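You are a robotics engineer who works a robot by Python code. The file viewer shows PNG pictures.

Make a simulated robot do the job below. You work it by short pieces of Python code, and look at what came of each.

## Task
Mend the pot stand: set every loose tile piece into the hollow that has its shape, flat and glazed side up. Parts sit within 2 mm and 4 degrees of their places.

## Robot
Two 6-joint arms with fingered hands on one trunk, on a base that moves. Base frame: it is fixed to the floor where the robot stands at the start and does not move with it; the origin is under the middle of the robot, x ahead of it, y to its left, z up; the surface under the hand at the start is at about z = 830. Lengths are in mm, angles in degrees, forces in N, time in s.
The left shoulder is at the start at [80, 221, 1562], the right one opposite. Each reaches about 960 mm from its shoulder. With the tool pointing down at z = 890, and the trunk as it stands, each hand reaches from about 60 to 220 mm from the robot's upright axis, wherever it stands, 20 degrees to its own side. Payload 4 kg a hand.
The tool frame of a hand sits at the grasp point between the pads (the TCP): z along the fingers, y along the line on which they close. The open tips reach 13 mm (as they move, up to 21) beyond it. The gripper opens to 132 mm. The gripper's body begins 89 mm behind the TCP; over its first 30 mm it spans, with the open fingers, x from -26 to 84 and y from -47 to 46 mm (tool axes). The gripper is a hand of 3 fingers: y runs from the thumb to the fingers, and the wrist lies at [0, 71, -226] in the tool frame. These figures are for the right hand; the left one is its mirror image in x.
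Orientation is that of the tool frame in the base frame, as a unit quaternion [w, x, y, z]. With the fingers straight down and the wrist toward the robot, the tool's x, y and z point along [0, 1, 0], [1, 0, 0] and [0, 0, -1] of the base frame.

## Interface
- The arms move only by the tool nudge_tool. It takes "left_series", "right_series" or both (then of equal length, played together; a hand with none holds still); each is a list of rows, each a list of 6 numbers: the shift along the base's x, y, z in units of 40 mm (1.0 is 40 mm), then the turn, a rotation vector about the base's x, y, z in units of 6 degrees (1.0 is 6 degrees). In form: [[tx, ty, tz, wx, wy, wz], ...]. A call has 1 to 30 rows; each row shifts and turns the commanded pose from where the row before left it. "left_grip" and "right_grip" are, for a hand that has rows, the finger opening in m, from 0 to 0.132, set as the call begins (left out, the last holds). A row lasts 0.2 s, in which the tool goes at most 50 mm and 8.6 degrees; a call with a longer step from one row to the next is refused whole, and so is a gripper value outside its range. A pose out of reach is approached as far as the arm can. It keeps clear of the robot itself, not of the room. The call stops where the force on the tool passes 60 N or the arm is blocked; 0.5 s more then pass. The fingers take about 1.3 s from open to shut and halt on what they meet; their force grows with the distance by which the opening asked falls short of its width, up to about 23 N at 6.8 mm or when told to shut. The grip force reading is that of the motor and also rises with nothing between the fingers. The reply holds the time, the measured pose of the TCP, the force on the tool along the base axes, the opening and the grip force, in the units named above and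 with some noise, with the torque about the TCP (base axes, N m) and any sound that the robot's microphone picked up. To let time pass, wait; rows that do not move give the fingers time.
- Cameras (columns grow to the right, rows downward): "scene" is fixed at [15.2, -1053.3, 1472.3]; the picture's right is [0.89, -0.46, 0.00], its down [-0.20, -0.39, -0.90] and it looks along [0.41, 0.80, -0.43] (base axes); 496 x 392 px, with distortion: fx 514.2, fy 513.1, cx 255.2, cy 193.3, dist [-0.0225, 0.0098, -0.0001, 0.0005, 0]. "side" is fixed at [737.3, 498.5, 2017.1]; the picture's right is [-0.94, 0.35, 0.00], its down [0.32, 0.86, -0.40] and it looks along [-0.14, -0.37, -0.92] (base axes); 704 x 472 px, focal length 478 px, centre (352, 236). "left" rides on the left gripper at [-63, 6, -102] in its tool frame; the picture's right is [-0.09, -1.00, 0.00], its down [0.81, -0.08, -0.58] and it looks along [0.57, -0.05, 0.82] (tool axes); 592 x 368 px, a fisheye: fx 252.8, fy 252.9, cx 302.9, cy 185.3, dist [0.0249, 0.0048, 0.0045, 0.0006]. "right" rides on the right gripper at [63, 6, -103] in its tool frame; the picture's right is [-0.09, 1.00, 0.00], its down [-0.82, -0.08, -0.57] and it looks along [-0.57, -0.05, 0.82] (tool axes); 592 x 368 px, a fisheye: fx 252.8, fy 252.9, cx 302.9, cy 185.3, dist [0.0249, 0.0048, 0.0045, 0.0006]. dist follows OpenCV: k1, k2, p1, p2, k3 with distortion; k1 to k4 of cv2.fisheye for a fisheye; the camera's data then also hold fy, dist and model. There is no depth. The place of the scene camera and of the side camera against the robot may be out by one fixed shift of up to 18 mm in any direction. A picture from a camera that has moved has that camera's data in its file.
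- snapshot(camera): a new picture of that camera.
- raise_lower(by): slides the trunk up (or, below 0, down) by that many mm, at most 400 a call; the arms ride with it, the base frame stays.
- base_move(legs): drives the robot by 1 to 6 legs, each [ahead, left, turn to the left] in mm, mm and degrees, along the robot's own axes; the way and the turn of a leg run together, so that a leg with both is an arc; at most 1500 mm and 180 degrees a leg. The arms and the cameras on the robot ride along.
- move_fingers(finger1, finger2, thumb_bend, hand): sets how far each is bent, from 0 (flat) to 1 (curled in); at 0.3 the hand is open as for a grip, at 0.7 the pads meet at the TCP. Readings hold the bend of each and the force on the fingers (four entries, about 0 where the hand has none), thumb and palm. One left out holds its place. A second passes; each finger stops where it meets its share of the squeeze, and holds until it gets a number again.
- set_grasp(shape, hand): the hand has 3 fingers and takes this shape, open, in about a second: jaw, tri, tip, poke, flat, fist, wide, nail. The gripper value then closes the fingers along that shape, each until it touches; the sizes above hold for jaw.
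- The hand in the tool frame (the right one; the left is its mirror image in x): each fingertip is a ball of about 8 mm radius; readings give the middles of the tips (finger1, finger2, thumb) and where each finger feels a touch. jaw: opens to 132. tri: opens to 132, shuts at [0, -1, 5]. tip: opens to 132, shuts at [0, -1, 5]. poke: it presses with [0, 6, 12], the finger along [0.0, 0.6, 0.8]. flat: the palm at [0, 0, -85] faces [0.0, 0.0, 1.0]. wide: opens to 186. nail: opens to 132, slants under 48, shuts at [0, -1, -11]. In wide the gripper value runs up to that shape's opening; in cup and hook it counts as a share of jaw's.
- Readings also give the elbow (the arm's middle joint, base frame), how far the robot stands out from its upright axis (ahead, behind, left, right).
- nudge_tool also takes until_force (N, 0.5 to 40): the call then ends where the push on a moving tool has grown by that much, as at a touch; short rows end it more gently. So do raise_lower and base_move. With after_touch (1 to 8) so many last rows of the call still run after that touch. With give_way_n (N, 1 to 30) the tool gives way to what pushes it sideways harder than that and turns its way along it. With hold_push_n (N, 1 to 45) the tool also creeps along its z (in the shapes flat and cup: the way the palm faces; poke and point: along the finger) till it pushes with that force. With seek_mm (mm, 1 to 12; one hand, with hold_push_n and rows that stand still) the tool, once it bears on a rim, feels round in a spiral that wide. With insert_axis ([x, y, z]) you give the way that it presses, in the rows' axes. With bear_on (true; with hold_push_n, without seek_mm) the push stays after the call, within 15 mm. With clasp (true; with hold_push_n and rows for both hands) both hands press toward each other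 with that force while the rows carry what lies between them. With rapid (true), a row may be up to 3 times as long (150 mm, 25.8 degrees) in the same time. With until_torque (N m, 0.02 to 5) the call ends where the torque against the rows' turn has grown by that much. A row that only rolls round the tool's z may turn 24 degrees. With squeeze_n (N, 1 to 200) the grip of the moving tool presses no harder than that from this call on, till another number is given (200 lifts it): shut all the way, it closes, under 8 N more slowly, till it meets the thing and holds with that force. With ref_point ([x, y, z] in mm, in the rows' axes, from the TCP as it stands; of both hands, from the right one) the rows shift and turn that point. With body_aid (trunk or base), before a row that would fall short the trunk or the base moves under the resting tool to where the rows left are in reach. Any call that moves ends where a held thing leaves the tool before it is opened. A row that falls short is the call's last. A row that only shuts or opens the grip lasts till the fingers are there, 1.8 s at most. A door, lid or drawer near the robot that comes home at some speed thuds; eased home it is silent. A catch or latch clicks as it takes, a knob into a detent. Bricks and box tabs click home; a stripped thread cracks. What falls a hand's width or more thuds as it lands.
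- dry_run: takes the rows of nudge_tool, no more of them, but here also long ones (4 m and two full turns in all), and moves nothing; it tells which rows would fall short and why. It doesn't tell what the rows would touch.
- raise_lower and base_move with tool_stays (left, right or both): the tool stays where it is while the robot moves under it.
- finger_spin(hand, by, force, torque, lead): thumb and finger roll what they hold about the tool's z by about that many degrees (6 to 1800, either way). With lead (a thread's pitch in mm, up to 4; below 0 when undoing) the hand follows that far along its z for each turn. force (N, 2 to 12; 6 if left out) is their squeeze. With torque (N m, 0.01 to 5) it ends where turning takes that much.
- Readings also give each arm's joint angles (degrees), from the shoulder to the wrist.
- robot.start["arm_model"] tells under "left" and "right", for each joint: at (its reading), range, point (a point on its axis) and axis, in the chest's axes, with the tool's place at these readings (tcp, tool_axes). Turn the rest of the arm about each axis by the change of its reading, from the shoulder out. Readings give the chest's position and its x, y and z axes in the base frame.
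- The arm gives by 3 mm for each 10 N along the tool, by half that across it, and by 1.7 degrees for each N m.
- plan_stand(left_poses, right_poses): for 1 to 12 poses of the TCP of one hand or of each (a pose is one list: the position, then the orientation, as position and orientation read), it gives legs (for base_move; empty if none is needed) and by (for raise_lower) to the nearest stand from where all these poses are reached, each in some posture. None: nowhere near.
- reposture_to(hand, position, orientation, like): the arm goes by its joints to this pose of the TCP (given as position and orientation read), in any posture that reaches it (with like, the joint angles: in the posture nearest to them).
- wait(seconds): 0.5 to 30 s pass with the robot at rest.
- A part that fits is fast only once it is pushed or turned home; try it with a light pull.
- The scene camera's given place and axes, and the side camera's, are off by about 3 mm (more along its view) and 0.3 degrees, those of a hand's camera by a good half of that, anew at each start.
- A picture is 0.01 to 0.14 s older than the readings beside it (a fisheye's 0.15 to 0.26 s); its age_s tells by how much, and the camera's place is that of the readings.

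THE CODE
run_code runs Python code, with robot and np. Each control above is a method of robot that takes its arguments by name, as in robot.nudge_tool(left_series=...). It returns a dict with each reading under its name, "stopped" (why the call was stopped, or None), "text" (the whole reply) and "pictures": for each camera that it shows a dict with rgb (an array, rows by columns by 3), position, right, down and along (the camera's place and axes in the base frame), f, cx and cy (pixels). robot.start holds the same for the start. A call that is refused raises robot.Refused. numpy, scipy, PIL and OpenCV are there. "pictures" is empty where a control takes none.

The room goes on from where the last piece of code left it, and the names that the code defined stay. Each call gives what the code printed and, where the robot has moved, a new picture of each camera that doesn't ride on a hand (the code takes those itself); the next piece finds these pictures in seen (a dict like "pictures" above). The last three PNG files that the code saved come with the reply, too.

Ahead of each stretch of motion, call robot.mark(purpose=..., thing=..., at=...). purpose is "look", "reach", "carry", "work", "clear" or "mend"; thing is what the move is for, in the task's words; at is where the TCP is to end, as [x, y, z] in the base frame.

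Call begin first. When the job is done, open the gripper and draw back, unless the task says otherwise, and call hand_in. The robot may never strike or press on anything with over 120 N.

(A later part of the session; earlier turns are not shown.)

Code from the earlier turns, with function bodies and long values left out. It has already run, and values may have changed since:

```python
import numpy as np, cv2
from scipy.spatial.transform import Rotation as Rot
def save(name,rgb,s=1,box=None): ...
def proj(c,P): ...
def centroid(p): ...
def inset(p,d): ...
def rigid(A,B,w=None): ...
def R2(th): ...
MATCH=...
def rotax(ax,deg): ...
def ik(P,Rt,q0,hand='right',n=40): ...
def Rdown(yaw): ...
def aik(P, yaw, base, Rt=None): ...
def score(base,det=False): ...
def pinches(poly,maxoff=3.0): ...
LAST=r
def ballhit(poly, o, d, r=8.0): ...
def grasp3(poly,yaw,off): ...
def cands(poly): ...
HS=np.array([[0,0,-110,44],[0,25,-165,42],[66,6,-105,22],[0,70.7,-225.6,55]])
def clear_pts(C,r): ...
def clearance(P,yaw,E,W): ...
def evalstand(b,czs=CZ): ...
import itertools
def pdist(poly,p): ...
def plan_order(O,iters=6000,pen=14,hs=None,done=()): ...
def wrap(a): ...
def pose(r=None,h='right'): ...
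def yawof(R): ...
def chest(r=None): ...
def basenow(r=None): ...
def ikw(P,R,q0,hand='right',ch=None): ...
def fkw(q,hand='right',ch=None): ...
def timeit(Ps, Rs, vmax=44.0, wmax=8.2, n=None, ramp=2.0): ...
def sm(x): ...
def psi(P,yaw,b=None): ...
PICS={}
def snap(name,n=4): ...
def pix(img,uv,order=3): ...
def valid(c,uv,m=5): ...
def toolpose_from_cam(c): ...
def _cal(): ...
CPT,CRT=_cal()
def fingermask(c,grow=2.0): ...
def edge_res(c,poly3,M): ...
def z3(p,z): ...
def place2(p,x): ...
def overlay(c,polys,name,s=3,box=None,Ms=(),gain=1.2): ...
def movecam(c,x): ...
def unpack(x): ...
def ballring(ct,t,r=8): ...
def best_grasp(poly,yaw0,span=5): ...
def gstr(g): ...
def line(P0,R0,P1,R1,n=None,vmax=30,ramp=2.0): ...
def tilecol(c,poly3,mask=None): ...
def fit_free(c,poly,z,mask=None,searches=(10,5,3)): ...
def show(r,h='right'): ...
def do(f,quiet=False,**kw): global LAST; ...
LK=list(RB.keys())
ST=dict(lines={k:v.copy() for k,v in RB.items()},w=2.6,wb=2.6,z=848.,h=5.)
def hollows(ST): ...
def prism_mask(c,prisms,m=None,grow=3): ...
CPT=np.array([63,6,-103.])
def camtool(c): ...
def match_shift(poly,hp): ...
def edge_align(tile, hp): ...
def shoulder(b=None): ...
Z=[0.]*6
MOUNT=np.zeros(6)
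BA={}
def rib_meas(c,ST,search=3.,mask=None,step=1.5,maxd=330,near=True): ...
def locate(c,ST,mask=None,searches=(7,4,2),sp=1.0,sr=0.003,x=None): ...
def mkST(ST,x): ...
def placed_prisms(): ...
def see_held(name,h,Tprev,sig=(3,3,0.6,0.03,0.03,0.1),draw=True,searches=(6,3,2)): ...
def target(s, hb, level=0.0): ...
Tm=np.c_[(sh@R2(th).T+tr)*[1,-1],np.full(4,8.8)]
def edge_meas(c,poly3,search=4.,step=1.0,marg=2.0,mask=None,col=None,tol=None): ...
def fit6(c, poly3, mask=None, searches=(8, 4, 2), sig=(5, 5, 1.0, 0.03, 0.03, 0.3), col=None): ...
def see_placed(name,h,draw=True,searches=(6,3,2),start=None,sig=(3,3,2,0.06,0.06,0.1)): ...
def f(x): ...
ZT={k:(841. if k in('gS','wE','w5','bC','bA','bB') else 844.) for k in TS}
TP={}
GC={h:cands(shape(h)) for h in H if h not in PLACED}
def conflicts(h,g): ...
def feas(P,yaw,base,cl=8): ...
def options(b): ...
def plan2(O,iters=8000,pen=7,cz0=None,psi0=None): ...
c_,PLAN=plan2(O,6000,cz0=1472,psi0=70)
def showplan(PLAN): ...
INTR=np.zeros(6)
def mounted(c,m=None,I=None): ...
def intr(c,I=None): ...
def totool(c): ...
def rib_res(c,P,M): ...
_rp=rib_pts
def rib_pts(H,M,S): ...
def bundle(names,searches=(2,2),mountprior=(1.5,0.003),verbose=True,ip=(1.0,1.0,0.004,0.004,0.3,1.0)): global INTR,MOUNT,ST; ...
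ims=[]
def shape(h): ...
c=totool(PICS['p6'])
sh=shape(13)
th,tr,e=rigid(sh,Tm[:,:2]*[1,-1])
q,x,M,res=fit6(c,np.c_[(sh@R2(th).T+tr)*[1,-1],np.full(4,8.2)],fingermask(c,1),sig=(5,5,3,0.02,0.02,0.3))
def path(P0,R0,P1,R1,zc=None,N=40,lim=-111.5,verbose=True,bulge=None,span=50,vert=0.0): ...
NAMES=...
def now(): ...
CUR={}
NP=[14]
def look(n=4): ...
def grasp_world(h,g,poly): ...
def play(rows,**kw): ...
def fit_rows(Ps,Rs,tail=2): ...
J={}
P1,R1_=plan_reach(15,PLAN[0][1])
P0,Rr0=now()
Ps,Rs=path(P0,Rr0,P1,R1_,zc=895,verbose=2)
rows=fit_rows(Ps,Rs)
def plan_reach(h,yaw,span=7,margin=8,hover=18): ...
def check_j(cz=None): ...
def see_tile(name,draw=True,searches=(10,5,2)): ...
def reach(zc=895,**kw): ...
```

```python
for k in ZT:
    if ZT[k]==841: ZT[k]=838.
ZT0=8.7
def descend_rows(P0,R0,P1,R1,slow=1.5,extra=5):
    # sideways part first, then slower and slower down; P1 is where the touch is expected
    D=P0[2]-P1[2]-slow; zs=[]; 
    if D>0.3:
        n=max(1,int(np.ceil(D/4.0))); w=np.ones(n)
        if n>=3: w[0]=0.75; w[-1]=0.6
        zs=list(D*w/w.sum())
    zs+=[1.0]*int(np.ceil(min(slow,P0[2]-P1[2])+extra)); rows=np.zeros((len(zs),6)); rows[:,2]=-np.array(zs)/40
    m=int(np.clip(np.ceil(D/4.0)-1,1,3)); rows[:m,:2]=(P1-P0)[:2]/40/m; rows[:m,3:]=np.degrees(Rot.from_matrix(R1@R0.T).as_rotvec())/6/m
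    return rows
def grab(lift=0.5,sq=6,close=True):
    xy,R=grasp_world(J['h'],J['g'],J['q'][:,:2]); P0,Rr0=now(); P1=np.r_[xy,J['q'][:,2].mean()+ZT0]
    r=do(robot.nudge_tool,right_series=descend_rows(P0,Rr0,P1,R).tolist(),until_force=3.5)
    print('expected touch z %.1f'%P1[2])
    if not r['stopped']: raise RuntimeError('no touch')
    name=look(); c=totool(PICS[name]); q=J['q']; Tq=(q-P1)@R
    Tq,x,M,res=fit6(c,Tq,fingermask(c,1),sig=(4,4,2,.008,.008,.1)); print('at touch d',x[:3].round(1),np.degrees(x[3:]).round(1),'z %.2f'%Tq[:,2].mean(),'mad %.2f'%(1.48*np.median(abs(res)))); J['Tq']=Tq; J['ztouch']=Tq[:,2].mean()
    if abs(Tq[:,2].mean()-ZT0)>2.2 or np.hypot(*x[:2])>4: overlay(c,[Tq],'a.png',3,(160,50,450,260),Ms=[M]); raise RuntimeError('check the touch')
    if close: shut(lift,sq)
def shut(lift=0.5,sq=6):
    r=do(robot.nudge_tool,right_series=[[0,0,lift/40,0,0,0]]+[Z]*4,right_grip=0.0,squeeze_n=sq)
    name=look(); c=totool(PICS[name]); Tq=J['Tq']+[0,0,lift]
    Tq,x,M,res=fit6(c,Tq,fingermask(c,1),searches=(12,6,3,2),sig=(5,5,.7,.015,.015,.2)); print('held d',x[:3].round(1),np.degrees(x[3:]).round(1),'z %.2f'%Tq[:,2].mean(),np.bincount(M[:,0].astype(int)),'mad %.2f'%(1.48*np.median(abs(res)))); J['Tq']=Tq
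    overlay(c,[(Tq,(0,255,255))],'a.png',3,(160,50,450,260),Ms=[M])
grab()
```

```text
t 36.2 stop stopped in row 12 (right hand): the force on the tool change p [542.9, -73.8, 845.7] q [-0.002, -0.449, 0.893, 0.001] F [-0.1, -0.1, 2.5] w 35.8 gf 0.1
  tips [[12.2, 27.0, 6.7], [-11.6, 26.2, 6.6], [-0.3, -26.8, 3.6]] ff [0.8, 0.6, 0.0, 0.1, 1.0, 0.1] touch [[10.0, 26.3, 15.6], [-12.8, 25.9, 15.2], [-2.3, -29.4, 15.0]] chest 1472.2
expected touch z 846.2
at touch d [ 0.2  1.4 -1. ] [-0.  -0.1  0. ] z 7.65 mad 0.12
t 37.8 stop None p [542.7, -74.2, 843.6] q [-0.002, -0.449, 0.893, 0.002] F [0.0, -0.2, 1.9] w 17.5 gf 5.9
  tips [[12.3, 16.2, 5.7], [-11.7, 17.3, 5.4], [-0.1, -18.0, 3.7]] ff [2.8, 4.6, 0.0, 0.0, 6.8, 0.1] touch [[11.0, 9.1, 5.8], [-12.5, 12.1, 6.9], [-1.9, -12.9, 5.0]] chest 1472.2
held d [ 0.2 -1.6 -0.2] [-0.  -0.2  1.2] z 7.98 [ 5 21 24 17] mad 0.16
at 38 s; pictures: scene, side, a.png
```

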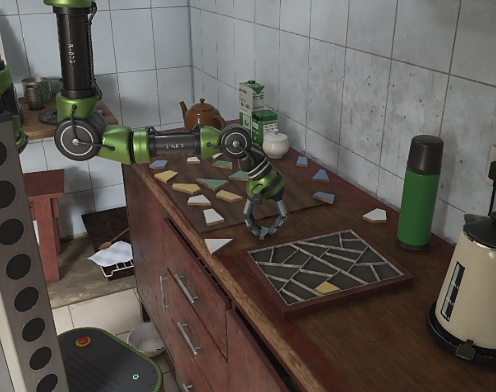

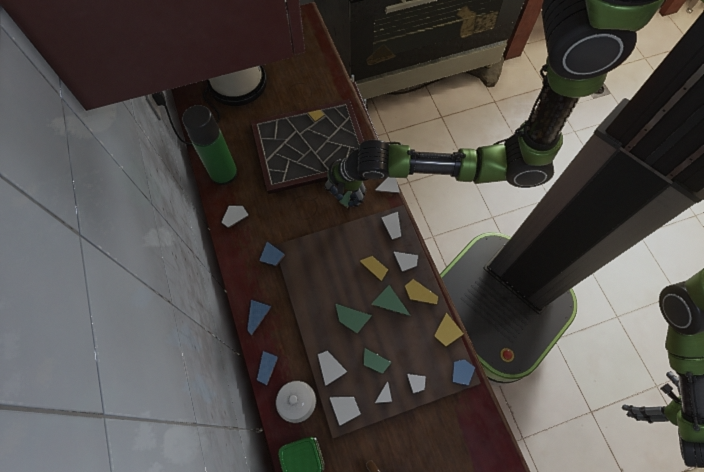

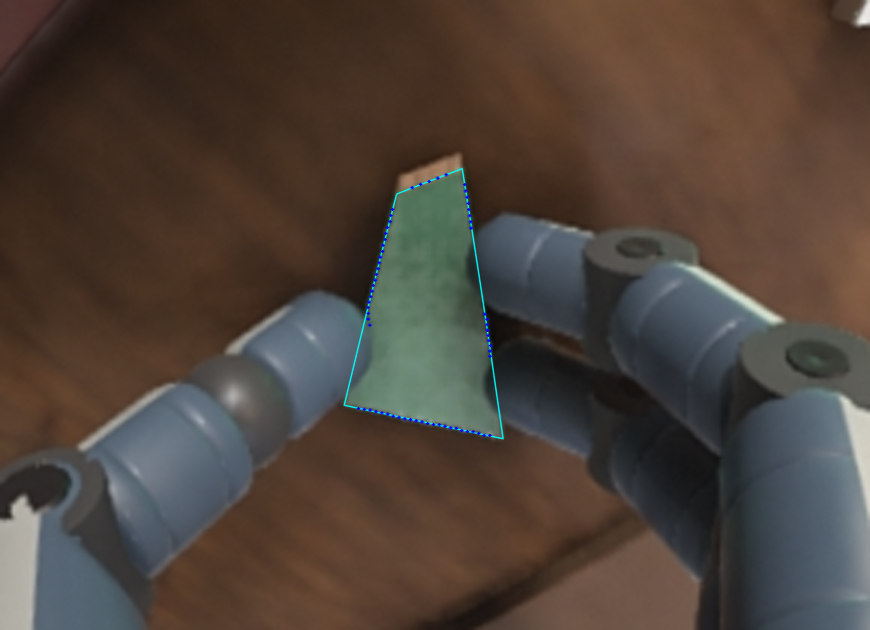

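```python
ZT0=8.0
def rescale(Tq,dz):
    k=(Tq[:,2].mean()+dz-CPT[2])/(Tq[:,2].mean()-CPT[2]); return CPT+(Tq-CPT)*k
def carry_pose(hb=12):
    Tq=J['Tq']; R0_=Rdown(J['g']['yaw']); Tw=Tq@R0_.T; th,tr,gp=edge_align(Tw[:,:2],hollows(ST)[J['h']])
    return np.r_[tr,ST['z']+hb+8+Tq[:,2].mean()],Rdown(J['g']['yaw']+np.degrees(th))
def carry(zc=895,hb=12,**kw):
    J['Tq']=rescale(J['Tq'],0.6*(ZT0-J['ztouch'])); J['ztouch']=ZT0
    P1,R1_=carry_pose(hb); robot.mark(purpose='carry',thing=NAMES[J['k']],at=(P1-[0,0,hb+1]).round().tolist())
    P0,Rr0=now(); Ps,Rs=path(P0,Rr0,P1,R1_,zc=zc,span=max(J['g']['w']/2+16,np.abs(J['Tq'][:,:2]).max()),**kw); r=play(fit_rows(Ps,Rs,3))
    if r['right_finger_force']<2: raise RuntimeError('lost?')
    J['s']=see_held(look(),J['h'],J['Tq'],sig=(3,3,0.35,0.015,0.015,0.1)); J['Tq']=J['s']['Tq']
def align(hb,level=0.0):
    s=J['s']; Pn,Rn=target(s,hb,level); rows=np.r_[line(s['P'],s['R'],Pn,Rn,vmax=6,ramp=1.0),[Z,Z,Z]]; print('step',(rows.sum(0)*[40,40,40,6,6,6]).round(2))
    r=do(robot.nudge_tool,quiet=True,right_series=rows.tolist())
    J['s']=see_held(look(),J['h'],J['Tq'],sig=(1,1,0.15,0.004,0.004,0.03),searches=(4,2)); J['Tq']=J['s']['Tq']
carry(); align(3.5)
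```

```text
path yaw 143->15 bulge 0 tilt 0 err 0.000 clear 155 Jmin [  48.  -11.    0.   68.  -40. -106. -163.] Jmax [ 79.  22.   0. 110. -11. -54. -73.]
t 42.4 stop None p [449.7, -345.8, 876.9] q [0.001, 0.609, 0.793, 0.0] F [0.8, -0.7, 0.8] w 17.5 gf 5.4
  tips [[12.3, 16.2, 5.7], [-11.7, 17.3, 5.4], [-0.1, -18.0, 3.7]] ff [2.5, 3.5, 0.0, 0.0, 5.4, 0.1] touch [[11.0, 8.9, 6.7], [-12.5, 10.4, 5.8], [-2.6, -12.6, 6.0]] chest 1472.2
in hand d [-0.08 -0.07  0.11] [-0.1  0.4 -0.3] n [ 5 19 24 19] res 0.33 ztool 8.3 | cam [-0.2  1.4  1. ] [-0.01  0.04  0.15] 839 mad 0.26
need dxy [1.01 0.95] dyaw -0.18 tilt [ 0.1 -0. ] bottom over ribs [10.7 10.7 10.7 10.7] gaps [1.6 0.4 0.4 2.6] tcp [ 450.4 -347.1  876.7]
step [ 1.01  0.95 -7.21 -0.    0.   -0.18]
in hand d [ 0.03 -0.06  0.02] [-0.   0.   0.3] n [ 5 19 24 21] res 0.31 ztool 8.3 | cam [ 0.3 -0.1  0.7] [ 0.14 -0.03  0.13] 813 mad 0.25
need dxy [-0.12  0.35] dyaw 0.10 tilt [-0.  -0.2] bottom over ribs [3.8 3.7 3.6 3.6] gaps [1.8 1.5 1.1 1.4] tcp [ 451.6 -346.5  869.6]
at 44 s; pictures: scene, side, a.png
```

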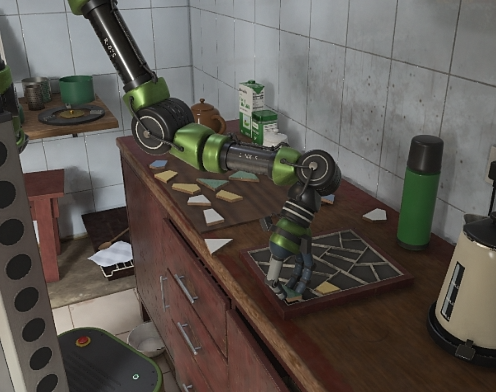

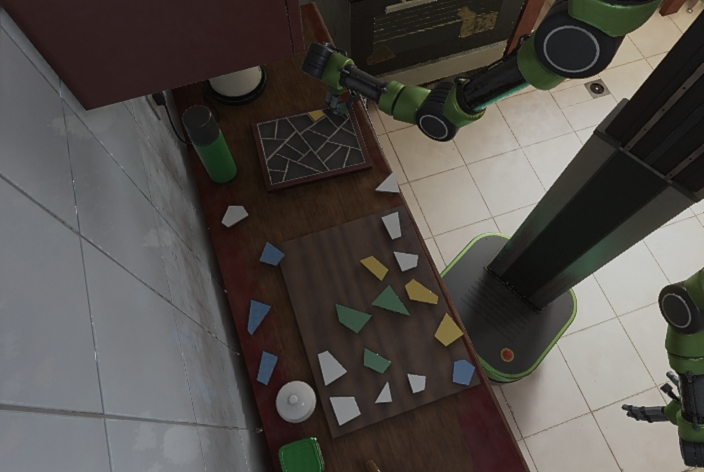

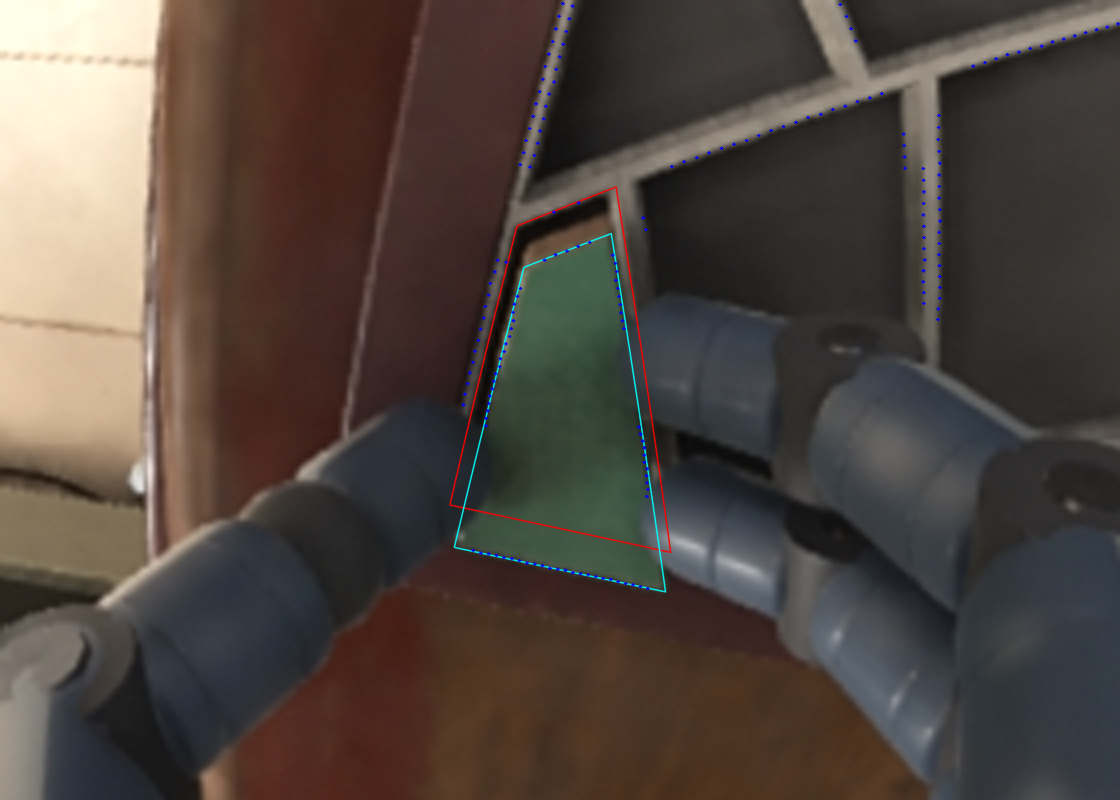

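```python
def lower(fmax=3.0,depth=5):
    s=J['s']; n=int(np.ceil(s['hb']+depth)); rows=np.zeros((n,6)); rows[:,2]=-1/40
    Pn,Rn=target(s,s['hb']); rows[0,:2]=0.8*(Pn-s['P'])[:2]/40; rows[0,5]=0.8*np.degrees(s['th'])/6
    r=do(robot.nudge_tool,right_series=rows.tolist(),until_force=fmax)
    J['s']=see_held(look(),J['h'],J['Tq'],sig=(1,1,0.4,0.01,0.01,0.03),searches=(4,2)); return J['s']
def release(extra=12):
    h=J['h']; P=J['s']['P']; robot.mark(purpose='clear',thing=NAMES[J['k']],at=(P+[0,0,9]).round().tolist())
    w=LAST['right_gripper_width']+extra
    r=do(robot.nudge_tool,right_series=[Z,Z,[0,0,2/40,0,0,0],[0,0,4/40,0,0,0],[0,0,3/40,0,0,0],Z,Z],right_grip=round(w/1000,4))
    return see_placed(look(),h)
s=lower()
if s['gap'].min()>0.5 and s['hb']<0.3: release()
```

```text
t 46.7 stop stopped in row 9 (right hand): the force on the tool changed p [451.2, -344.6, 865.4] q [0.0, 0.609, 0.793, -0.001] F [-0.6, 0.3, 0.1] w 18.5 gf 5.9
  tips [[12.3, 16.2, 5.7], [-11.7, 17.3, 5.4], [-0.1, -18.0, 3.7]] ff [2.5, 4.0, 0.0, 0.0, 5.9, 0.0] touch [[11.3, 8.2, 5.8], [-11.9, 11.4, 5.4], [-1.9, -12.2, 6.2]] chest 1472.2
in hand d [-0.09  0.08  0.03] [ 0.   0.  -0.2] n [ 5 20 24 18] res 0.37 ztool 8.3 | cam [ 0.2 -0.8 -0.2] [0.11 0.04 0.1 ] 764 mad 0.25
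need dxy [ 0.05 -0.72] dyaw -0.12 tilt [ 0.1 -0.2] bottom over ribs [-0.5 -0.5 -0.6 -0.7] gaps [0.8 1.3 2.1 1.2] tcp [ 451.3 -345.4  865.4]
t 49.0 stop None p [449.6, -346.2, 874.2] q [0.001, 0.609, 0.793, 0.0] F [0.0, -1.1, -0.4] w 29.2 gf 0.1
  tips [[11.8, 23.0, 6.1], [-12.2, 23.0, 6.3], [-0.1, -24.7, 4.3]] ff [0.0, 0.0, 0.0, 0.0, 0.0, 0.0] touch None chest 1472.2
H15 free: d [-0.2   0.01  1.46] [-1.2 -0.6 -0.2] res 0.26 | flat: d [-0.16 -0.41] yaw -0.3 res 0.49 [ 5 35 24 46] | ribs 815 mad 0.25
at 49 s; pictures: scene, side, a.png
```

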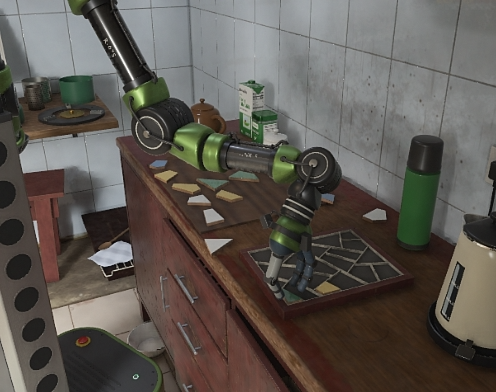

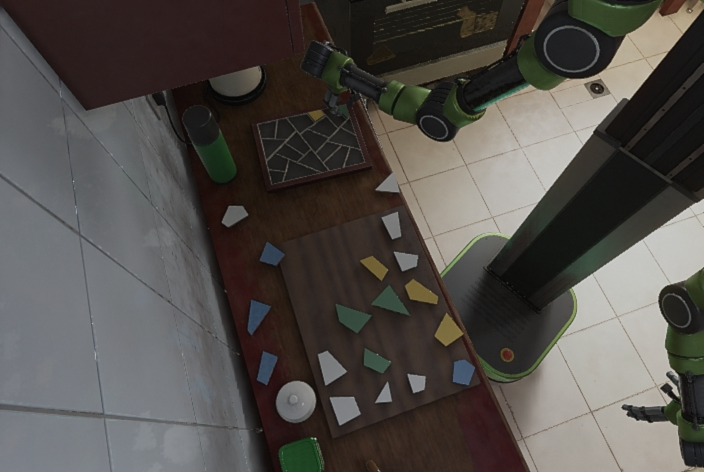

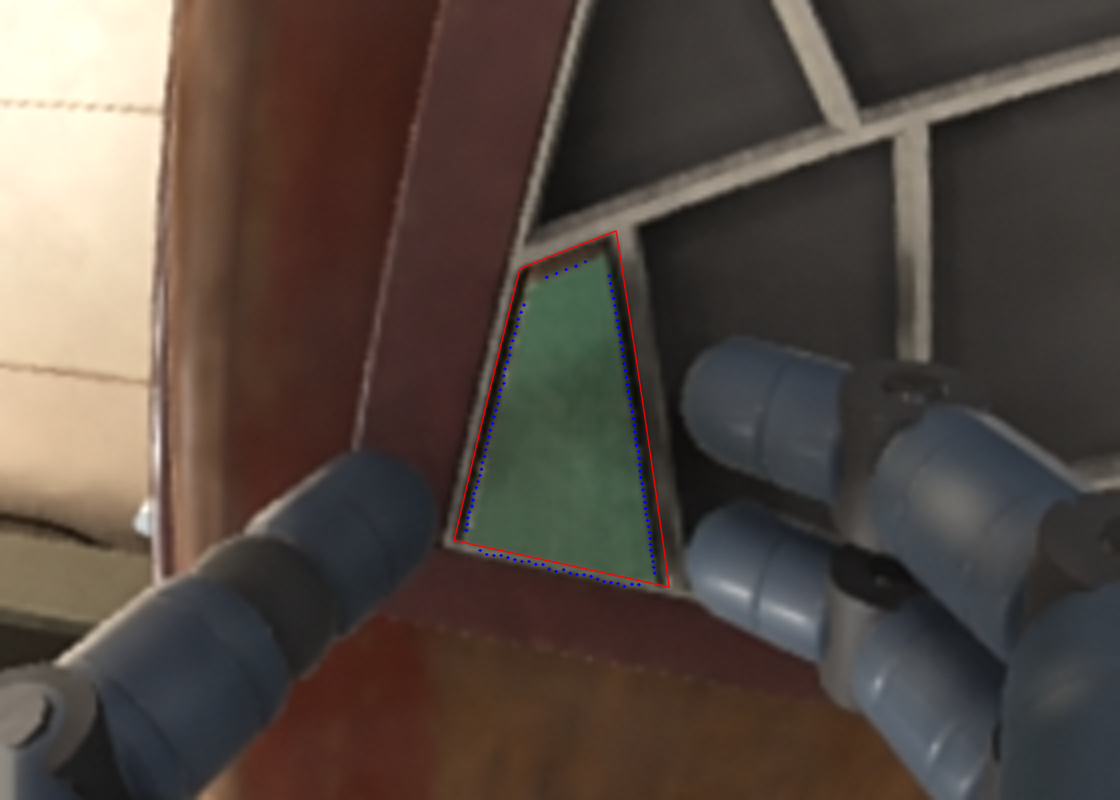

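```python
BAN=['r0','p1','p9','p11','p13','p17','p20']
for n in BAN[2:]: BA[n]['w']=0.8; BA[n]['sp']=0.9
print(CUR); bundle(BAN,searches=(2,2))
def trunk(cz):
    by=cz-LAST['chest position'][2]
    if abs(by)>8: do(robot.raise_lower,by=float(round(by)))
plan_reach(1,-94,span=3); check_j(1550)
```

```text
{'pic': 'p20', 't': 49.0}
z 850.03 w 2.46 wb 1.37 h 5.81 mount [-0.57  0.12 -0.02] [-0.04 -0.17 -0.09] intr [ 0.0458 -0.4786 -0.0014  0.001  -0.0048 -0.3957]
  r0 799 mad 0.17 [-0.01 -0.24  0.27] [-0.06 -0.02 -0.03]
  p1 372 mad 0.20 [-0.24  0.2  -1.32] [-0.   -0.11 -0.11]
  p9 496 mad 0.15 [ 0.06 -1.5   0.84] [-0.04 -0.01 -0.06]
  p11 482 mad 0.15 [ 1.   -0.08 -0.16] [ 0.02 -0.06  0.01]
  p13 456 mad 0.16 [-0.82  0.16 -0.41] [-0.01 -0.03 -0.05]
  p17 498 mad 0.18 [-0.12  1.4   0.89] [0.   0.01 0.08]
  p20 486 mad 0.17 [-0.02  0.19 -0.97] [0.01 0.09 0.1 ]
wC yaw -91.0 off -2.5 w 46.4 ang 3 ds -0.3 emar 6.1 com -0.4 nang [55. 35.  4.] edges [3, 2, 0] mid [ 474.2 -185.7]
  hover True [   6.  -27.    0.  106.  -15.  -41. -156.] clear 354
  pick True [   6.  -26.    0.  102.  -16.  -38. -155.] clear 352
  over True [  78.    9.    0.   73.   26. -113.   43.] clear 239
  place True [  78.   10.    0.   70.   26. -111.   42.] clear 238
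at 49 s; pictures: none, as the robot has not moved
```

```python
plan_reach(1,-95,span=1); check_j(1550)
robot.mark(purpose='reach',thing=NAMES['wC'],at=J['hover'][0].round().tolist())
trunk(1550); q,mad=reach(zc=None)
if mad<0.4: grab(sq=7)
```

```text
wC yaw -94.0 off -1.5 w 46.6 ang 7 ds 0.0 emar 4.8 com 0.6 nang [58. 32.  1.] edges [3, 2, 0] mid [ 475.1 -186. ]
  hover True [   5.  -27.    0.  106.  -19.  -42. -151.] clear 355
  pick True [   5.  -26.    0.  102.  -20.  -39. -150.] clear 352
  over True [  78.    9.    0.   73.   28. -112.   45.] clear 241
  place True [  78.   10.    0.   70.   27. -110.   44.] clear 240
t 50.6 stop None p [450.9, -345.9, 952.2] q [0.001, 0.609, 0.793, 0.0] F [-0.6, -0.5, 0.1] w 29.2 gf 0.1
  tips [[11.8, 23.0, 6.1], [-12.2, 23.0, 6.3], [-0.1, -24.7, 4.3]] ff [0.0, 0.0, 0.0, 0.1, 0.0, 0.0] touch None chest 1551.4
path yaw 15->182 bulge 0 tilt 0 err 0.000 clear 179 Jmin [   5.  -28.    0.   68.  -40. -104. -151.] Jmax [ 79.  22.   0. 109. -18. -42. -72.]
right hand would fall short: row 16, 17, 18, 19, 20, 21, 22, 23 (row 16: the arm would meet the robot's body; short by 20.0 mm and 6.0 degrees; another posture of the arm reaches the last pose; with body_aid the robot looks for a place from which the rows are in reach)
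right fingertips at the last pose, as now bent (base frame): [[433.0, 143.0, 863.0], [432.0, 166.0, 863.0], [480.0, 156.0, 864.0]]
Traceback (most recent call last):
  File "code48", line 4, in <module>
    trunk(1550); q,mad=reach(zc=None)
                       ~~~~~^^^^^^^^^
  File "code43", line 21, in reach
    P0,Rr0=now(); Ps,Rs=path(P0,Rr0,P1,R1_,zc=zc,span=J['open']/2+16,**kw); play(fit_rows(Ps,Rs),right_grip=round(J['open']/1000,4))
                                                                            ~~~~^^^^^^^^^^^^^^^^^^^^^^^^^^^^^^^^^^^^^^^^^^^^^^^^^^^^
  File "code42", line 56, in play
    if 'every row is in reach' not in dr: print(dr); raise RuntimeError('out of reach')
                                                     ^^^^^^^^^^^^^^^^^^^^^^^^^^^^^^^^^^
RuntimeError: out of reach
at 51 s; pictures: scene, side
```

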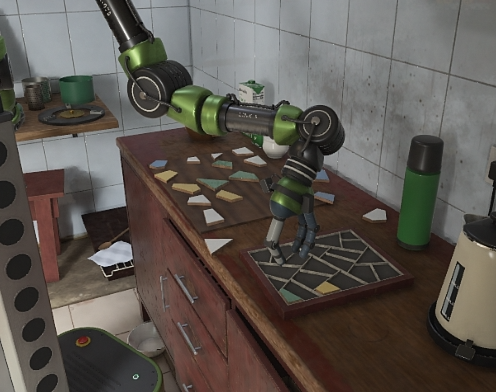

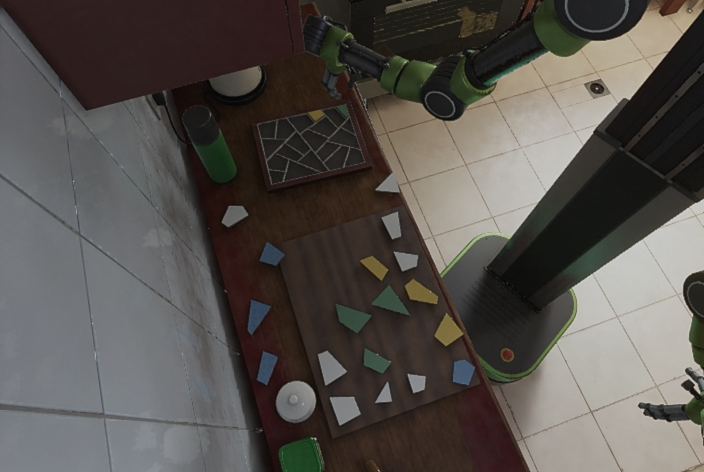

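```python
import re
def dry_q(qs):
    P,R=fkw(np.array(LAST['right_joint angles'])); rows=[]
    for q in qs:
        P1,R1=fkw(q); rows.append(np.r_[(P1-P)/40,np.degrees(Rot.from_matrix(R1@R.T).as_rotvec())/6]); P,R=P1,R1
    t=robot.dry_run(right_series=np.array(rows).tolist())['text']; m=re.search(r'short: row (\d+)',t)
    return (int(m.group(1))-1 if m else None),t.split('\n')[0]
q0=np.array(LAST['right_joint angles'])
for j1 in (-30,-15,0,15,30,45,60,80):
    qa=np.array([j1,2,0,100,-20,-60,-120.]); qs=[q0+(qa-q0)*s for s in np.linspace(0,1,9)[1:]]; j2=np.arange(0,-44,-2)
    for a in j2: q=qa.copy(); q[1]=a; qs.append(q)
    i,t=dry_q(qs); print(j1,None if i is None else qs[i][1],t[-230:-90] if i is not None else '')
```

```text
-30 None 
-15 None 
0 None 
15 None 
30 -26.0  pose from here; it does with the base 100.0 mm ahead and 0.0 to the left; it does with the tool turned by [-12.0, -8.0, 3.0] degrees about 
45 -26.0  pose from here; it does with the base 100.0 mm ahead and 0.0 to the left; it does with the tool turned by [-14.0, -5.0, 3.0] degrees about 
60 -30.0  pose from here; it does with the base 100.0 mm ahead and 0.0 to the left; it does with the tool turned by [-15.0, -1.0, 3.0] degrees about 
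80 None
at 51 s; pictures: scene, side
```

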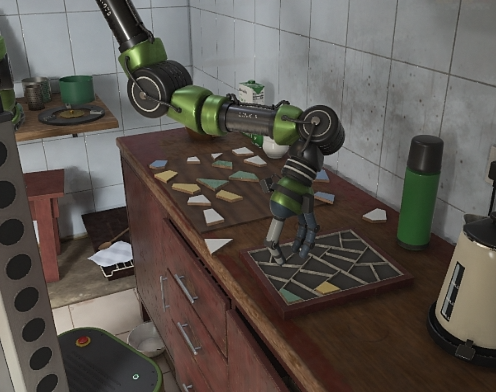

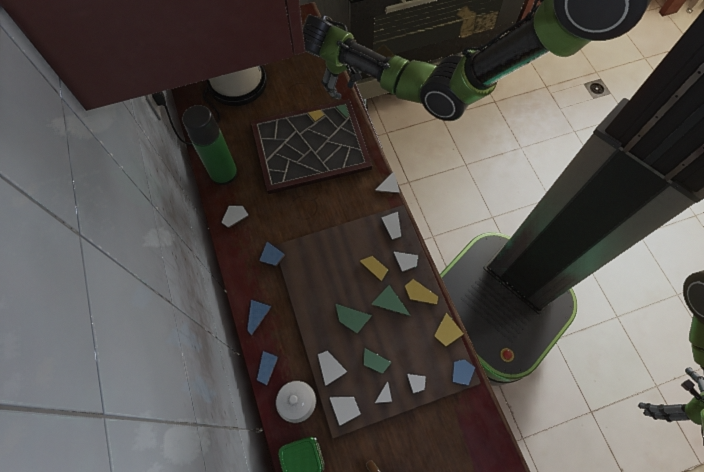

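```python
import inspect
def bodypen(q):
    lim=np.interp(q[...,0],[5,15,25,60,80],[-45,-30,-21,-22,-35]); return np.maximum(0,lim-q[...,1])
def path(P0,R0,P1,R1,zc=None,N=40,lim=-111.5,verbose=True,bulge=None,span=50,vert=0.0):
    P0=np.array(P0,float); P1=np.array(P1,float); y0,y1=yawof(R0),yawof(R1)
    p0,a0=psi(P0,y0); p1,a1=psi(P1,y1); y1u=y0+(p1+a1)-(p0+a0)
    t0=Rot.from_matrix(Rdown(y0).T@R0).as_rotvec(); t1=Rot.from_matrix(Rdown(y1).T@R1).as_rotvec()
    s=np.linspace(0,1,N+1); zc=895 if zc is None else zc
    zc=max(zc,min(P0[2],P1[2])); a=0.10 if zc-P0[2]>30 else 0.0; b=0.12
    u=sm((s-a)/(1-a-b))
    z=P0[2]+(zc-P0[2])*(np.sin(np.clip(s/0.28,0,1)*np.pi/2) if zc>P0[2] else sm(s/0.6))+(P1[2]-zc)*(1-np.cos(np.clip((s-0.70)/0.30,0,1)*np.pi/2))
    Ps0=np.c_[P0[0]+(P1[0]-P0[0])*u,P0[1]+(P1[1]-P0[1])*u,z]
    Rs0=[Rdown(y0+(y1u-y0)*x)@Rot.from_rotvec(t0+(t1-t0)*x).as_matrix() for x in u]
    S=shoulder(); mid=(P0[:2]+P1[:2])/2-S; bd=np.r_[mid/np.linalg.norm(mid),0]; best=None; dist=np.linalg.norm(P1[:2]-P0[:2]); qs=np.array(LAST['right_joint angles'])
    for bl in ([0,50,100,150,-50,-100] if bulge is None else [bulge]):
        if abs(bl)>0.3*dist+20: continue
        Ps=Ps0+bl*(4*u*(1-u))[:,None]*bd; Rs=Rs0
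        q=qs.copy(); need=np.zeros(N+1); axs=[]
        for i in range(N+1):
            az=np.radians(psi(Ps[i],0.)[1]); ax=np.array([np.sin(az),-np.cos(az),0]); axs.append(ax)
            for tl in np.arange(0,46,2.):
                qq,e=ikw(Ps[i],rotax(ax,tl)@Rs[i],q)
                if (e<2e-3 and qq[5]>=(lim if 0.1<u[i]<0.9 else -113.5) and qq[3]>18) or u[i]<0.01 or u[i]>0.99: break
            need[i]=tl
            if e<2e-3 and qq[3]>14: q=qq
        tilt=np.zeros(N+1)
        for i in np.nonzero(need)[0]:
            w=np.where(u<=u[i],sm(1-(u[i]-u)/max(min(u[i],0.45),1e-6)),sm(1-(u-u[i])/max(min(1-u[i],0.45),1e-6))); tilt=np.maximum(tilt,need[i]*w)
        Rs=[rotax(axs[i],tilt[i])@Rs[i] for i in range(N+1)]
        Ps=Ps.copy(); Ps[:,2]+=np.maximum(0,span*np.sin(np.radians(tilt))-np.maximum(Ps[:,2]-880,0))
        q=qs.copy(); Q=[]; cl=[]; er=0
        for i in range(N+1):
            q,e=ikw(Ps[i],Rs[i],q); Q.append(q); er=max(er,e)
            cl.append(min(min(clear_pts(Ps[i]+Rs[i]@x[:3],x[3]) for x in HS),min(clear_pts(Ps[i]+Rs[i]@np.array([0,sg*span,-10.]),16) for sg in (1,-1))))
        Q=np.array(Q); cost=tilt.max()+abs(bl)*0.07+3*max(0,min(25,cl[0],cl[-1])-min(cl))+er*1e3+5*max(0,np.abs(Q[:,6]).max()-168)+15*bodypen(Q).max()+3*max(0,Q[:,5].max()+15)
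        txt='path yaw %.0f->%.0f bulge %d tilt %.0f err %.3f clear %.0f body %.0f Jmin %s Jmax %s'%(y0,y1u,bl,tilt.max(),er,min(cl),bodypen(Q).max(),Q.min(0).round(),Q.max(0).round())
        if verbose>1: print('   ',txt)
        if best is None or cost<best[0]: best=(cost,Ps,Rs,txt,min(cl))
        if cost<4: break
    if verbose: print(best[3])
    if best[4]<min(8,J.get('cl',8)): raise RuntimeError('path too near something')
    return best[1],best[2]
q,mad=reach(verbose=2)
if mad<0.4: grab(sq=7)
```

```text
path yaw 15->182 bulge 0 tilt 0 err 0.000 clear 179 body 7 Jmin [   5.  -29.    0.   68.  -40. -104. -152.] Jmax [ 79.  22.   0. 111. -18. -42. -72.]
    path yaw 15->182 bulge 50 tilt 0 err 0.000 clear 179 body 4 Jmin [   5.  -28.    0.   68.  -40. -104. -152.] Jmax [ 79.  22.   0. 110. -18. -42. -72.]
    path yaw 15->182 bulge 100 tilt 0 err 0.000 clear 179 body 2 Jmin [   5.  -28.    0.   68.  -40. -104. -153.] Jmax [ 79.  22.   0. 110. -17. -42. -72.]
    path yaw 15->182 bulge 150 tilt 0 err 0.000 clear 174 body 1 Jmin [   5.  -28.    0.   67.  -40. -104. -157.] Jmax [ 79.  22.   0. 109. -15. -42. -72.]
    path yaw 15->182 bulge -50 tilt 0 err 0.000 clear 179 body 10 Jmin [   5.  -32.    0.   68.  -40. -104. -152.] Jmax [ 79.  22.   0. 113. -18. -42. -72.]
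    path yaw 15->182 bulge -100 tilt 0 err 0.000 clear 179 body 15 Jmin [   5.  -36.    0.   68.  -40. -104. -152.] Jmax [ 79.  22.   0. 115. -18. -42. -72.]
path yaw 15->182 bulge 150 tilt 0 err 0.000 clear 174 body 1 Jmin [   5.  -28.    0.   67.  -40. -104. -157.] Jmax [ 79.  22.   0. 109. -15. -42. -72.]
right hand would fall short: row 21, 22 (row 21: the arm would meet the robot's body; short by 42.0 mm and 8.0 degrees; another posture of the arm reaches the last pose; with body_aid the robot looks for a place from which the rows are in reach)
right fingertips at the last pose, as now bent (base frame): [[432.0, 142.0, 864.0], [431.0, 166.0, 864.0], [480.0, 155.0, 865.0]]
Traceback (most recent call last):
  File "code50", line 44, in <module>
    q,mad=reach(verbose=2)
          ~~~~~^^^^^^^^^^^
  File "code43", line 21, in reach
    P0,Rr0=now(); Ps,Rs=path(P0,Rr0,P1,R1_,zc=zc,span=J['open']/2+16,**kw); play(fit_rows(Ps,Rs),right_grip=round(J['open']/1000,4))
                                                                            ~~~~^^^^^^^^^^^^^^^^^^^^^^^^^^^^^^^^^^^^^^^^^^^^^^^^^^^^
  File "code42", line 56, in play
    if 'every row is in reach' not in dr: print(dr); raise RuntimeError('out of reach')
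                                                     ^^^^^^^^^^^^^^^^^^^^^^^^^^^^^^^^^^
RuntimeError: out of reach
at 51 s; pictures: scene, side
```

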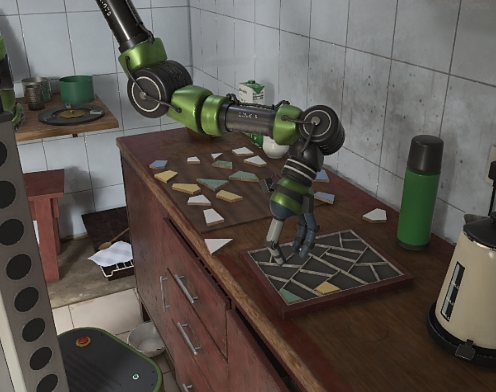

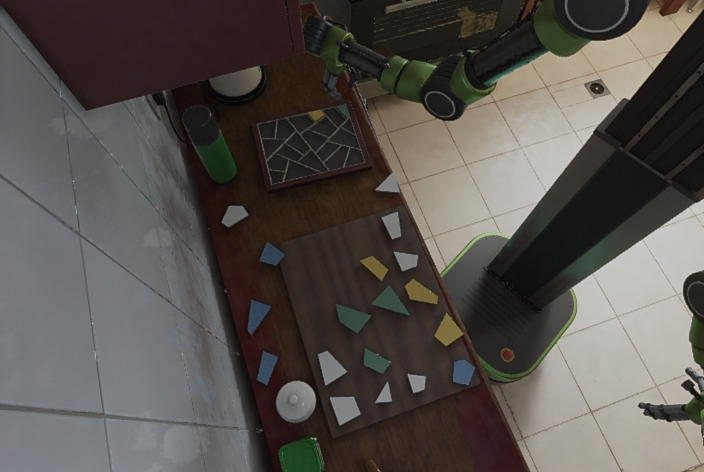

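```python
def bodypen(q):
    lim=np.interp(q[...,0],[0,10,20,60,80],[-45,-28,-19,-19,-30]); return np.maximum(0,lim-q[...,1])
def path(P0,R0,P1,R1,zc=None,N=40,lim=-111.5,verbose=True,bulge=None,span=50,leads=(0,0.6,-0.6)):
    P0=np.array(P0,float); P1=np.array(P1,float); y0,y1=yawof(R0),yawof(R1)
    p0,a0=psi(P0,y0); p1,a1=psi(P1,y1); y1u=y0+(p1+a1)-(p0+a0)
    t0=Rot.from_matrix(Rdown(y0).T@R0).as_rotvec(); t1=Rot.from_matrix(Rdown(y1).T@R1).as_rotvec()
    s=np.linspace(0,1,N+1); zc=895 if zc is None else zc
    zc=max(zc,min(P0[2],P1[2])); a=0.10 if zc-P0[2]>30 else 0.0; b=0.12
    u=sm((s-a)/(1-a-b))
    z=P0[2]+(zc-P0[2])*(np.sin(np.clip(s/0.28,0,1)*np.pi/2) if zc>P0[2] else sm(s/0.6))+(P1[2]-zc)*(1-np.cos(np.clip((s-0.70)/0.30,0,1)*np.pi/2))
    Rs0=[Rdown(y0+(y1u-y0)*x)@Rot.from_rotvec(t0+(t1-t0)*x).as_matrix() for x in u]
    S=shoulder(); mid=(P0[:2]+P1[:2])/2-S; bd=np.r_[mid/np.linalg.norm(mid),0]; res=[]; dist=np.linalg.norm(P1[:2]-P0[:2]); qs=np.array(LAST['right_joint angles'])
    for ld,bl in itertools.product(leads,[0,60,120,-60] if bulge is None else [bulge]):
        if abs(bl)>0.3*dist+20: continue
        if res and min(r[0] for r in res)<abs(bl)*0.07+abs(ld)*8: continue
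        up=u+ld*u*(1-u)
        Ps=np.c_[P0[0]+(P1[0]-P0[0])*up,P0[1]+(P1[1]-P0[1])*up,z]+bl*(4*up*(1-up))[:,None]*bd; Rs=Rs0
        q=qs.copy(); need=np.zeros(N+1); axs=[]
        for i in range(N+1):
            az=np.radians(psi(Ps[i],0.)[1]); ax=np.array([np.sin(az),-np.cos(az),0]); axs.append(ax)
            for tl in np.arange(max(0,need[i-1]-6),46,2.):
                qq,e=ikw(Ps[i],rotax(ax,tl)@Rs[i],q)
                if (e<2e-3 and qq[5]>=(lim if 0.1<u[i]<0.9 else -113.5) and qq[3]>18) or u[i]<0.01 or u[i]>0.99: break
            need[i]=tl if 0.01<=u[i]<=0.99 else 0
            if e<2e-3 and qq[3]>14: q=qq
        tilt=np.zeros(N+1)
        for i in np.nonzero(need)[0]:
            w=np.where(u<=u[i],sm(1-(u[i]-u)/max(min(u[i],0.45),1e-6)),sm(1-(u-u[i])/max(min(1-u[i],0.45),1e-6))); tilt=np.maximum(tilt,need[i]*w)
        Rs=[rotax(axs[i],tilt[i])@Rs[i] for i in range(N+1)]
        Ps=Ps.copy(); Ps[:,2]+=np.maximum(0,span*np.sin(np.radians(tilt))-np.maximum(Ps[:,2]-880,0))
        q=qs.copy(); Q=[]; cl=[]; er=0
        for i in range(N+1):
            q,e=ikw(Ps[i],Rs[i],q); Q.append(q); er=max(er,e)
            cl.append(min(min(clear_pts(Ps[i]+Rs[i]@x[:3],x[3]) for x in HS),min(clear_pts(Ps[i]+Rs[i]@np.array([0,sg*span,-10.]),16) for sg in (1,-1))))
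        Q=np.array(Q); cost=tilt.max()+abs(bl)*0.07+abs(ld)*8+3*max(0,min(25,cl[0],cl[-1])-min(cl))+er*1e3+5*max(0,np.abs(Q[:,6]).max()-168)+8*bodypen(Q).max()+3*max(0,Q[:,5].max()+15)
        txt='path yaw %.0f->%.0f lead %.1f bulge %d tilt %.0f err %.3f clear %.0f body %.0f Jmin %s Jmax %s'%(y0,y1u,ld,bl,tilt.max(),er,min(cl),bodypen(Q).max(),Q.min(0).round(),Q.max(0).round())
        if verbose>1: print('   ',txt)
        if min(cl)>=J.get('cl',8): res.append((cost,Ps,Rs,txt))
    for cost,Ps,Rs,txt in sorted(res,key=lambda r:r[0])[:5]:
        rows=timeit(Ps,Rs)
        if len(rows)>30: rows=timeit(Ps,Rs,n=30)
        dr=robot.dry_run(right_series=rows.tolist())['text']
        if 'every row is in reach' in dr:
            if verbose: print(txt)
            return Ps,Rs
        print('  no:',txt,dr[:150])
    raise RuntimeError('no path')
q,mad=reach(verbose=2)
if mad<0.4: grab(sq=7)
```

```text
path yaw 15->182 lead 0.0 bulge 0 tilt 0 err 0.000 clear 179 body 10 Jmin [   5.  -29.    0.   68.  -40. -104. -152.] Jmax [ 79.  22.   0. 111. -18. -42. -72.]
    path yaw 15->182 lead 0.0 bulge 60 tilt 0 err 0.000 clear 179 body 7 Jmin [   5.  -28.    0.   68.  -40. -104. -152.] Jmax [ 79.  22.   0. 110. -18. -42. -72.]
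    path yaw 15->182 lead 0.0 bulge 120 tilt 0 err 0.000 clear 179 body 6 Jmin [   5.  -28.    0.   68.  -40. -104. -155.] Jmax [ 79.  22.   0. 110. -16. -42. -72.]
    path yaw 15->182 lead 0.0 bulge -60 tilt 0 err 0.000 clear 179 body 14 Jmin [   5.  -33.    0.   68.  -40. -104. -152.] Jmax [ 79.  22.   0. 113. -18. -42. -72.]
    path yaw 15->182 lead 0.6 bulge 0 tilt 0 err 0.000 clear 179 body 6 Jmin [   5.  -28.    0.   68.  -40. -104. -152.] Jmax [ 79.  22.   0. 110. -18. -42. -72.]
    path yaw 15->182 lead 0.6 bulge 60 tilt 0 err 0.000 clear 179 body 4 Jmin [   5.  -28.    0.   68.  -40. -104. -152.] Jmax [ 79.  22.   0. 110. -18. -42. -72.]
    path yaw 15->182 lead 0.6 bulge 120 tilt 0 err 0.000 clear 179 body 3 Jmin [   5.  -28.    0.   68.  -40. -104. -152.] Jmax [ 79.  22.   0. 110. -18. -42. -72.]
    path yaw 15->182 lead 0.6 bulge -60 tilt 0 err 0.000 clear 179 body 10 Jmin [   3.  -29.    0.   68.  -40. -104. -152.] Jmax [ 79.  22.   0. 112. -18. -42. -72.]
    path yaw 15->182 lead -0.6 bulge 0 tilt 0 err 0.000 clear 179 body 10 Jmin [   5.  -29.    0.   68.  -40. -104. -153.] Jmax [ 79.  22.   0. 111. -17. -42. -72.]
    path yaw 15->182 lead -0.6 bulge 60 tilt 0 err 0.000 clear 179 body 8 Jmin [   5.  -28.    0.   68.  -40. -104. -162.] Jmax [ 79.  22.   0. 110. -12. -42. -72.]
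    path yaw 15->182 lead -0.6 bulge 120 tilt 0 err 0.000 clear 179 body 6 Jmin [   5.  -28.    0.   68.  -40. -104. -168.] Jmax [ 79.  22.   0. 109.  -8. -42. -72.]
    path yaw 15->182 lead -0.6 bulge -60 tilt 0 err 0.000 clear 179 body 15 Jmin [   5.  -34.    0.   68.  -40. -104. -152.] Jmax [ 79.  22.   0. 114. -18. -42. -72.]
path yaw 15->182 lead 0.6 bulge 120 tilt 0 err 0.000 clear 179 body 3 Jmin [   5.  -28.    0.   68.  -40. -104. -152.] Jmax [ 79.  22.   0. 110. -18. -42. -72.]
t 56.5 stop None p [454.2, 156.1, 871.5] q [0.0, 0.717, -0.697, 0.001] F [-0.2, 0.0, -0.4] w 62.0 gf 0.1
  tips [[12.3, 38.6, 5.8], [-11.4, 38.2, 6.0], [1.0, -40.9, 4.8]] ff [0.1, 0.0, 0.0, 0.1, 0.0, 0.0] touch None chest 1551.4
tile wC d [ 1.4 -0.   0.3] yaw 0.0 [52 34 23 58] mad 0.20
t 59.0 stop stopped in row 10 (right hand): the force on the tool change p [456.9, 154.0, 852.7] q [0.0, 0.717, -0.697, 0.0] F [-0.2, 0.5, 0.8] w 62.3 gf 0.0
  tips [[11.7, 38.6, 4.8], [-12.1, 39.0, 4.7], [1.0, -40.9, 4.8]] ff [0.6, 0.0, 0.1, 0.0, 0.0, 0.0] touch [[10.9, 39.9, 15.2], None, None] chest 1551.3
expected touch z 852.3
at touch d [-0.4  0.1 -0.8] [ 0.2 -0.2 -0. ] z 7.20 mad 0.17
t 60.7 stop None p [455.0, 153.1, 853.4] q [0.0, 0.717, -0.697, 0.001] F [0.6, -0.3, 0.0] w 41.1 gf 7.2
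  tips [[11.8, 27.1, 4.9], [-11.5, 31.4, 4.8], [0.2, -28.8, 4.1]] ff [2.8, 4.7, 0.0, 0.1, 6.9, 0.1] touch [[6.4, 24.0, 7.3], [-7.3, 27.7, 6.1], [-0.9, -21.7, 5.6]] chest 1551.4
held d [-0.5  1.3  0.3] [ 0.2 -0.3  0.5] z 7.97 [39 34  8 44] mad 0.13
at 61 s; pictures: scene, side, a.png
```

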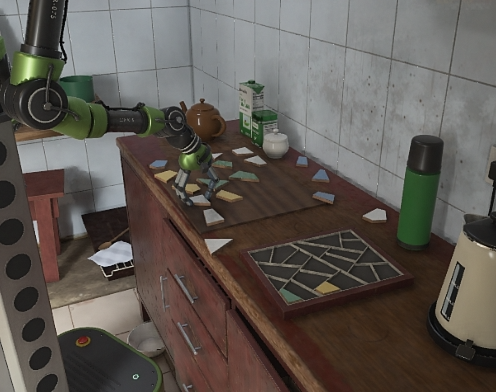

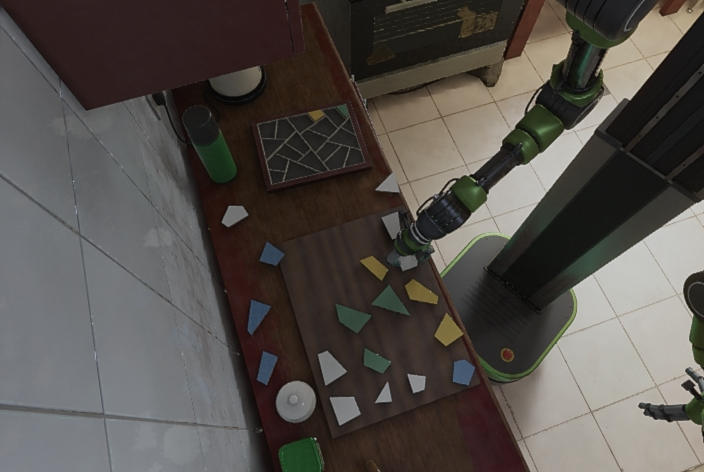

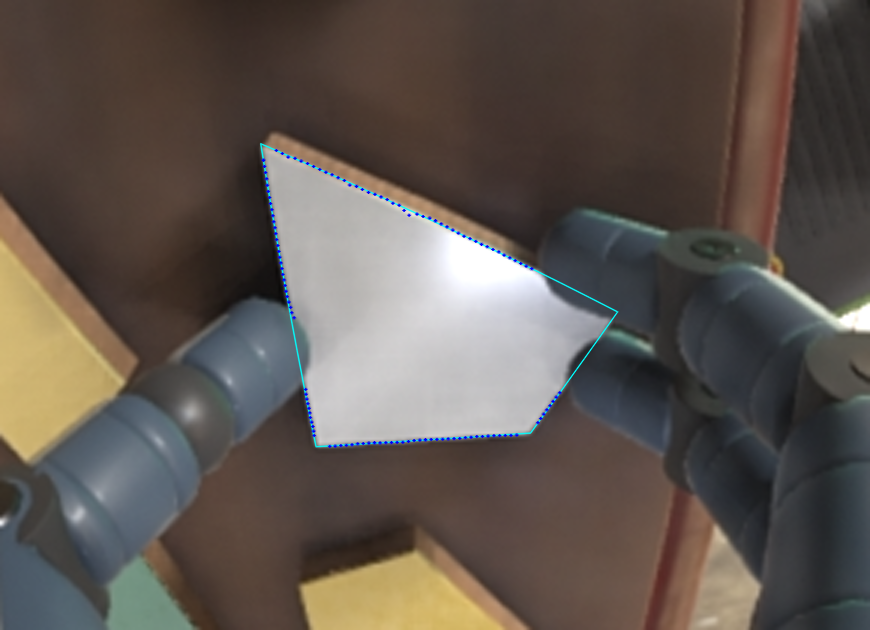

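```python
ZT0=7.8
carry(); align(3.5)
```

```text
path yaw -179->-454 lead 0.0 bulge 0 tilt 18 err 0.000 clear 240 body 0 Jmin [   6.  -27.    0.   72.  -41. -114. -153.] Jmax [ 78.  10.   0. 110.  28. -39.  46.]
t 65.0 stop None p [467.1, -32.5, 894.6] q [0.111, 0.493, 0.863, 0.01] F [-1.1, 0.0, -0.4] w 40.4 gf 6.9
  tips [[12.3, 26.5, 4.6], [-11.4, 31.3, 4.6], [0.2, -28.8, 4.1]] ff [2.6, 4.4, 0.0, 0.0, 5.6, 0.0] touch [[6.0, 22.7, 6.6], [-8.6, 25.9, 5.8], [0.6, -23.0, 7.7]] chest 1551.4
t 68.3 stop stopped in row 15 (right hand): the held thing left the tool p [474.5, -166.5, 892.8] q [0.07, 0.99, 0.108, 0.061] F [-0.2, 0.4, 0.1] w 18.4 gf 0.1
  tips [[11.8, 18.2, 5.3], [-12.4, 20.2, 5.4], [0.7, -17.8, 4.4]] ff [0.1, 0.0, 0.0, 0.1, 0.1, 0.1] touch None chest 1551.4
  TEXT ['stopped in row 15 (right hand): the held thing left the tool; the commanded pose is now the measured one']
Traceback (most recent call last):
  File "code52", line 3, in <module>
    carry(); align(3.5)
    ~~~~~^^
  File "code45", line 11, in carry
    P0,Rr0=now(); Ps,Rs=path(P0,Rr0,P1,R1_,zc=zc,span=max(J['g']['w']/2+16,np.abs(J['Tq'][:,:2]).max()),**kw); r=play(fit_rows(Ps,Rs,3))
                                                                                                                 ~~~~^^^^^^^^^^^^^^^^^^^
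  File "code42", line 58, in play
    if r['stopped']: raise RuntimeError('stopped')
                     ^^^^^^^^^^^^^^^^^^^^^^^^^^^^^
RuntimeError: stopped
at 69 s; pictures: scene, side
```

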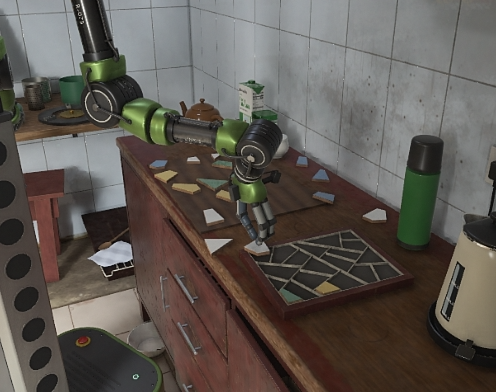

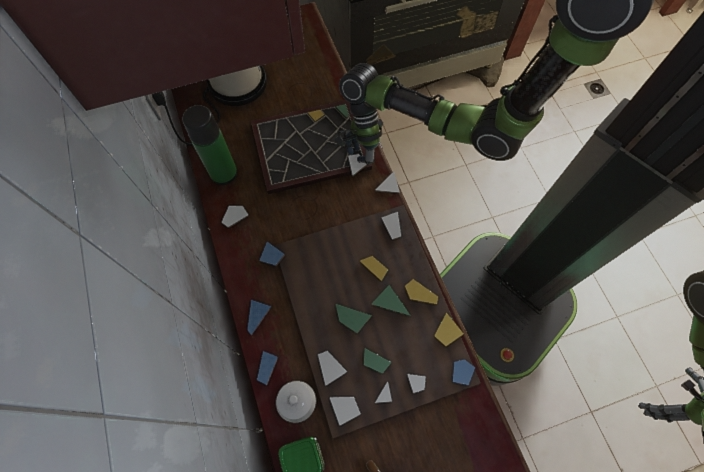

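```python
n=look(); c=PICS[n]; save('a.png',c['rgb']*1.2,2)
save('b.png',seen['scene']['rgb']*1.3,8,(215,215,335,290))
save('c.png',seen['side']['rgb']*1.6,8,(300,120,410,205))
```

```text
at 69 s; pictures: a.png, b.png, c.png
```

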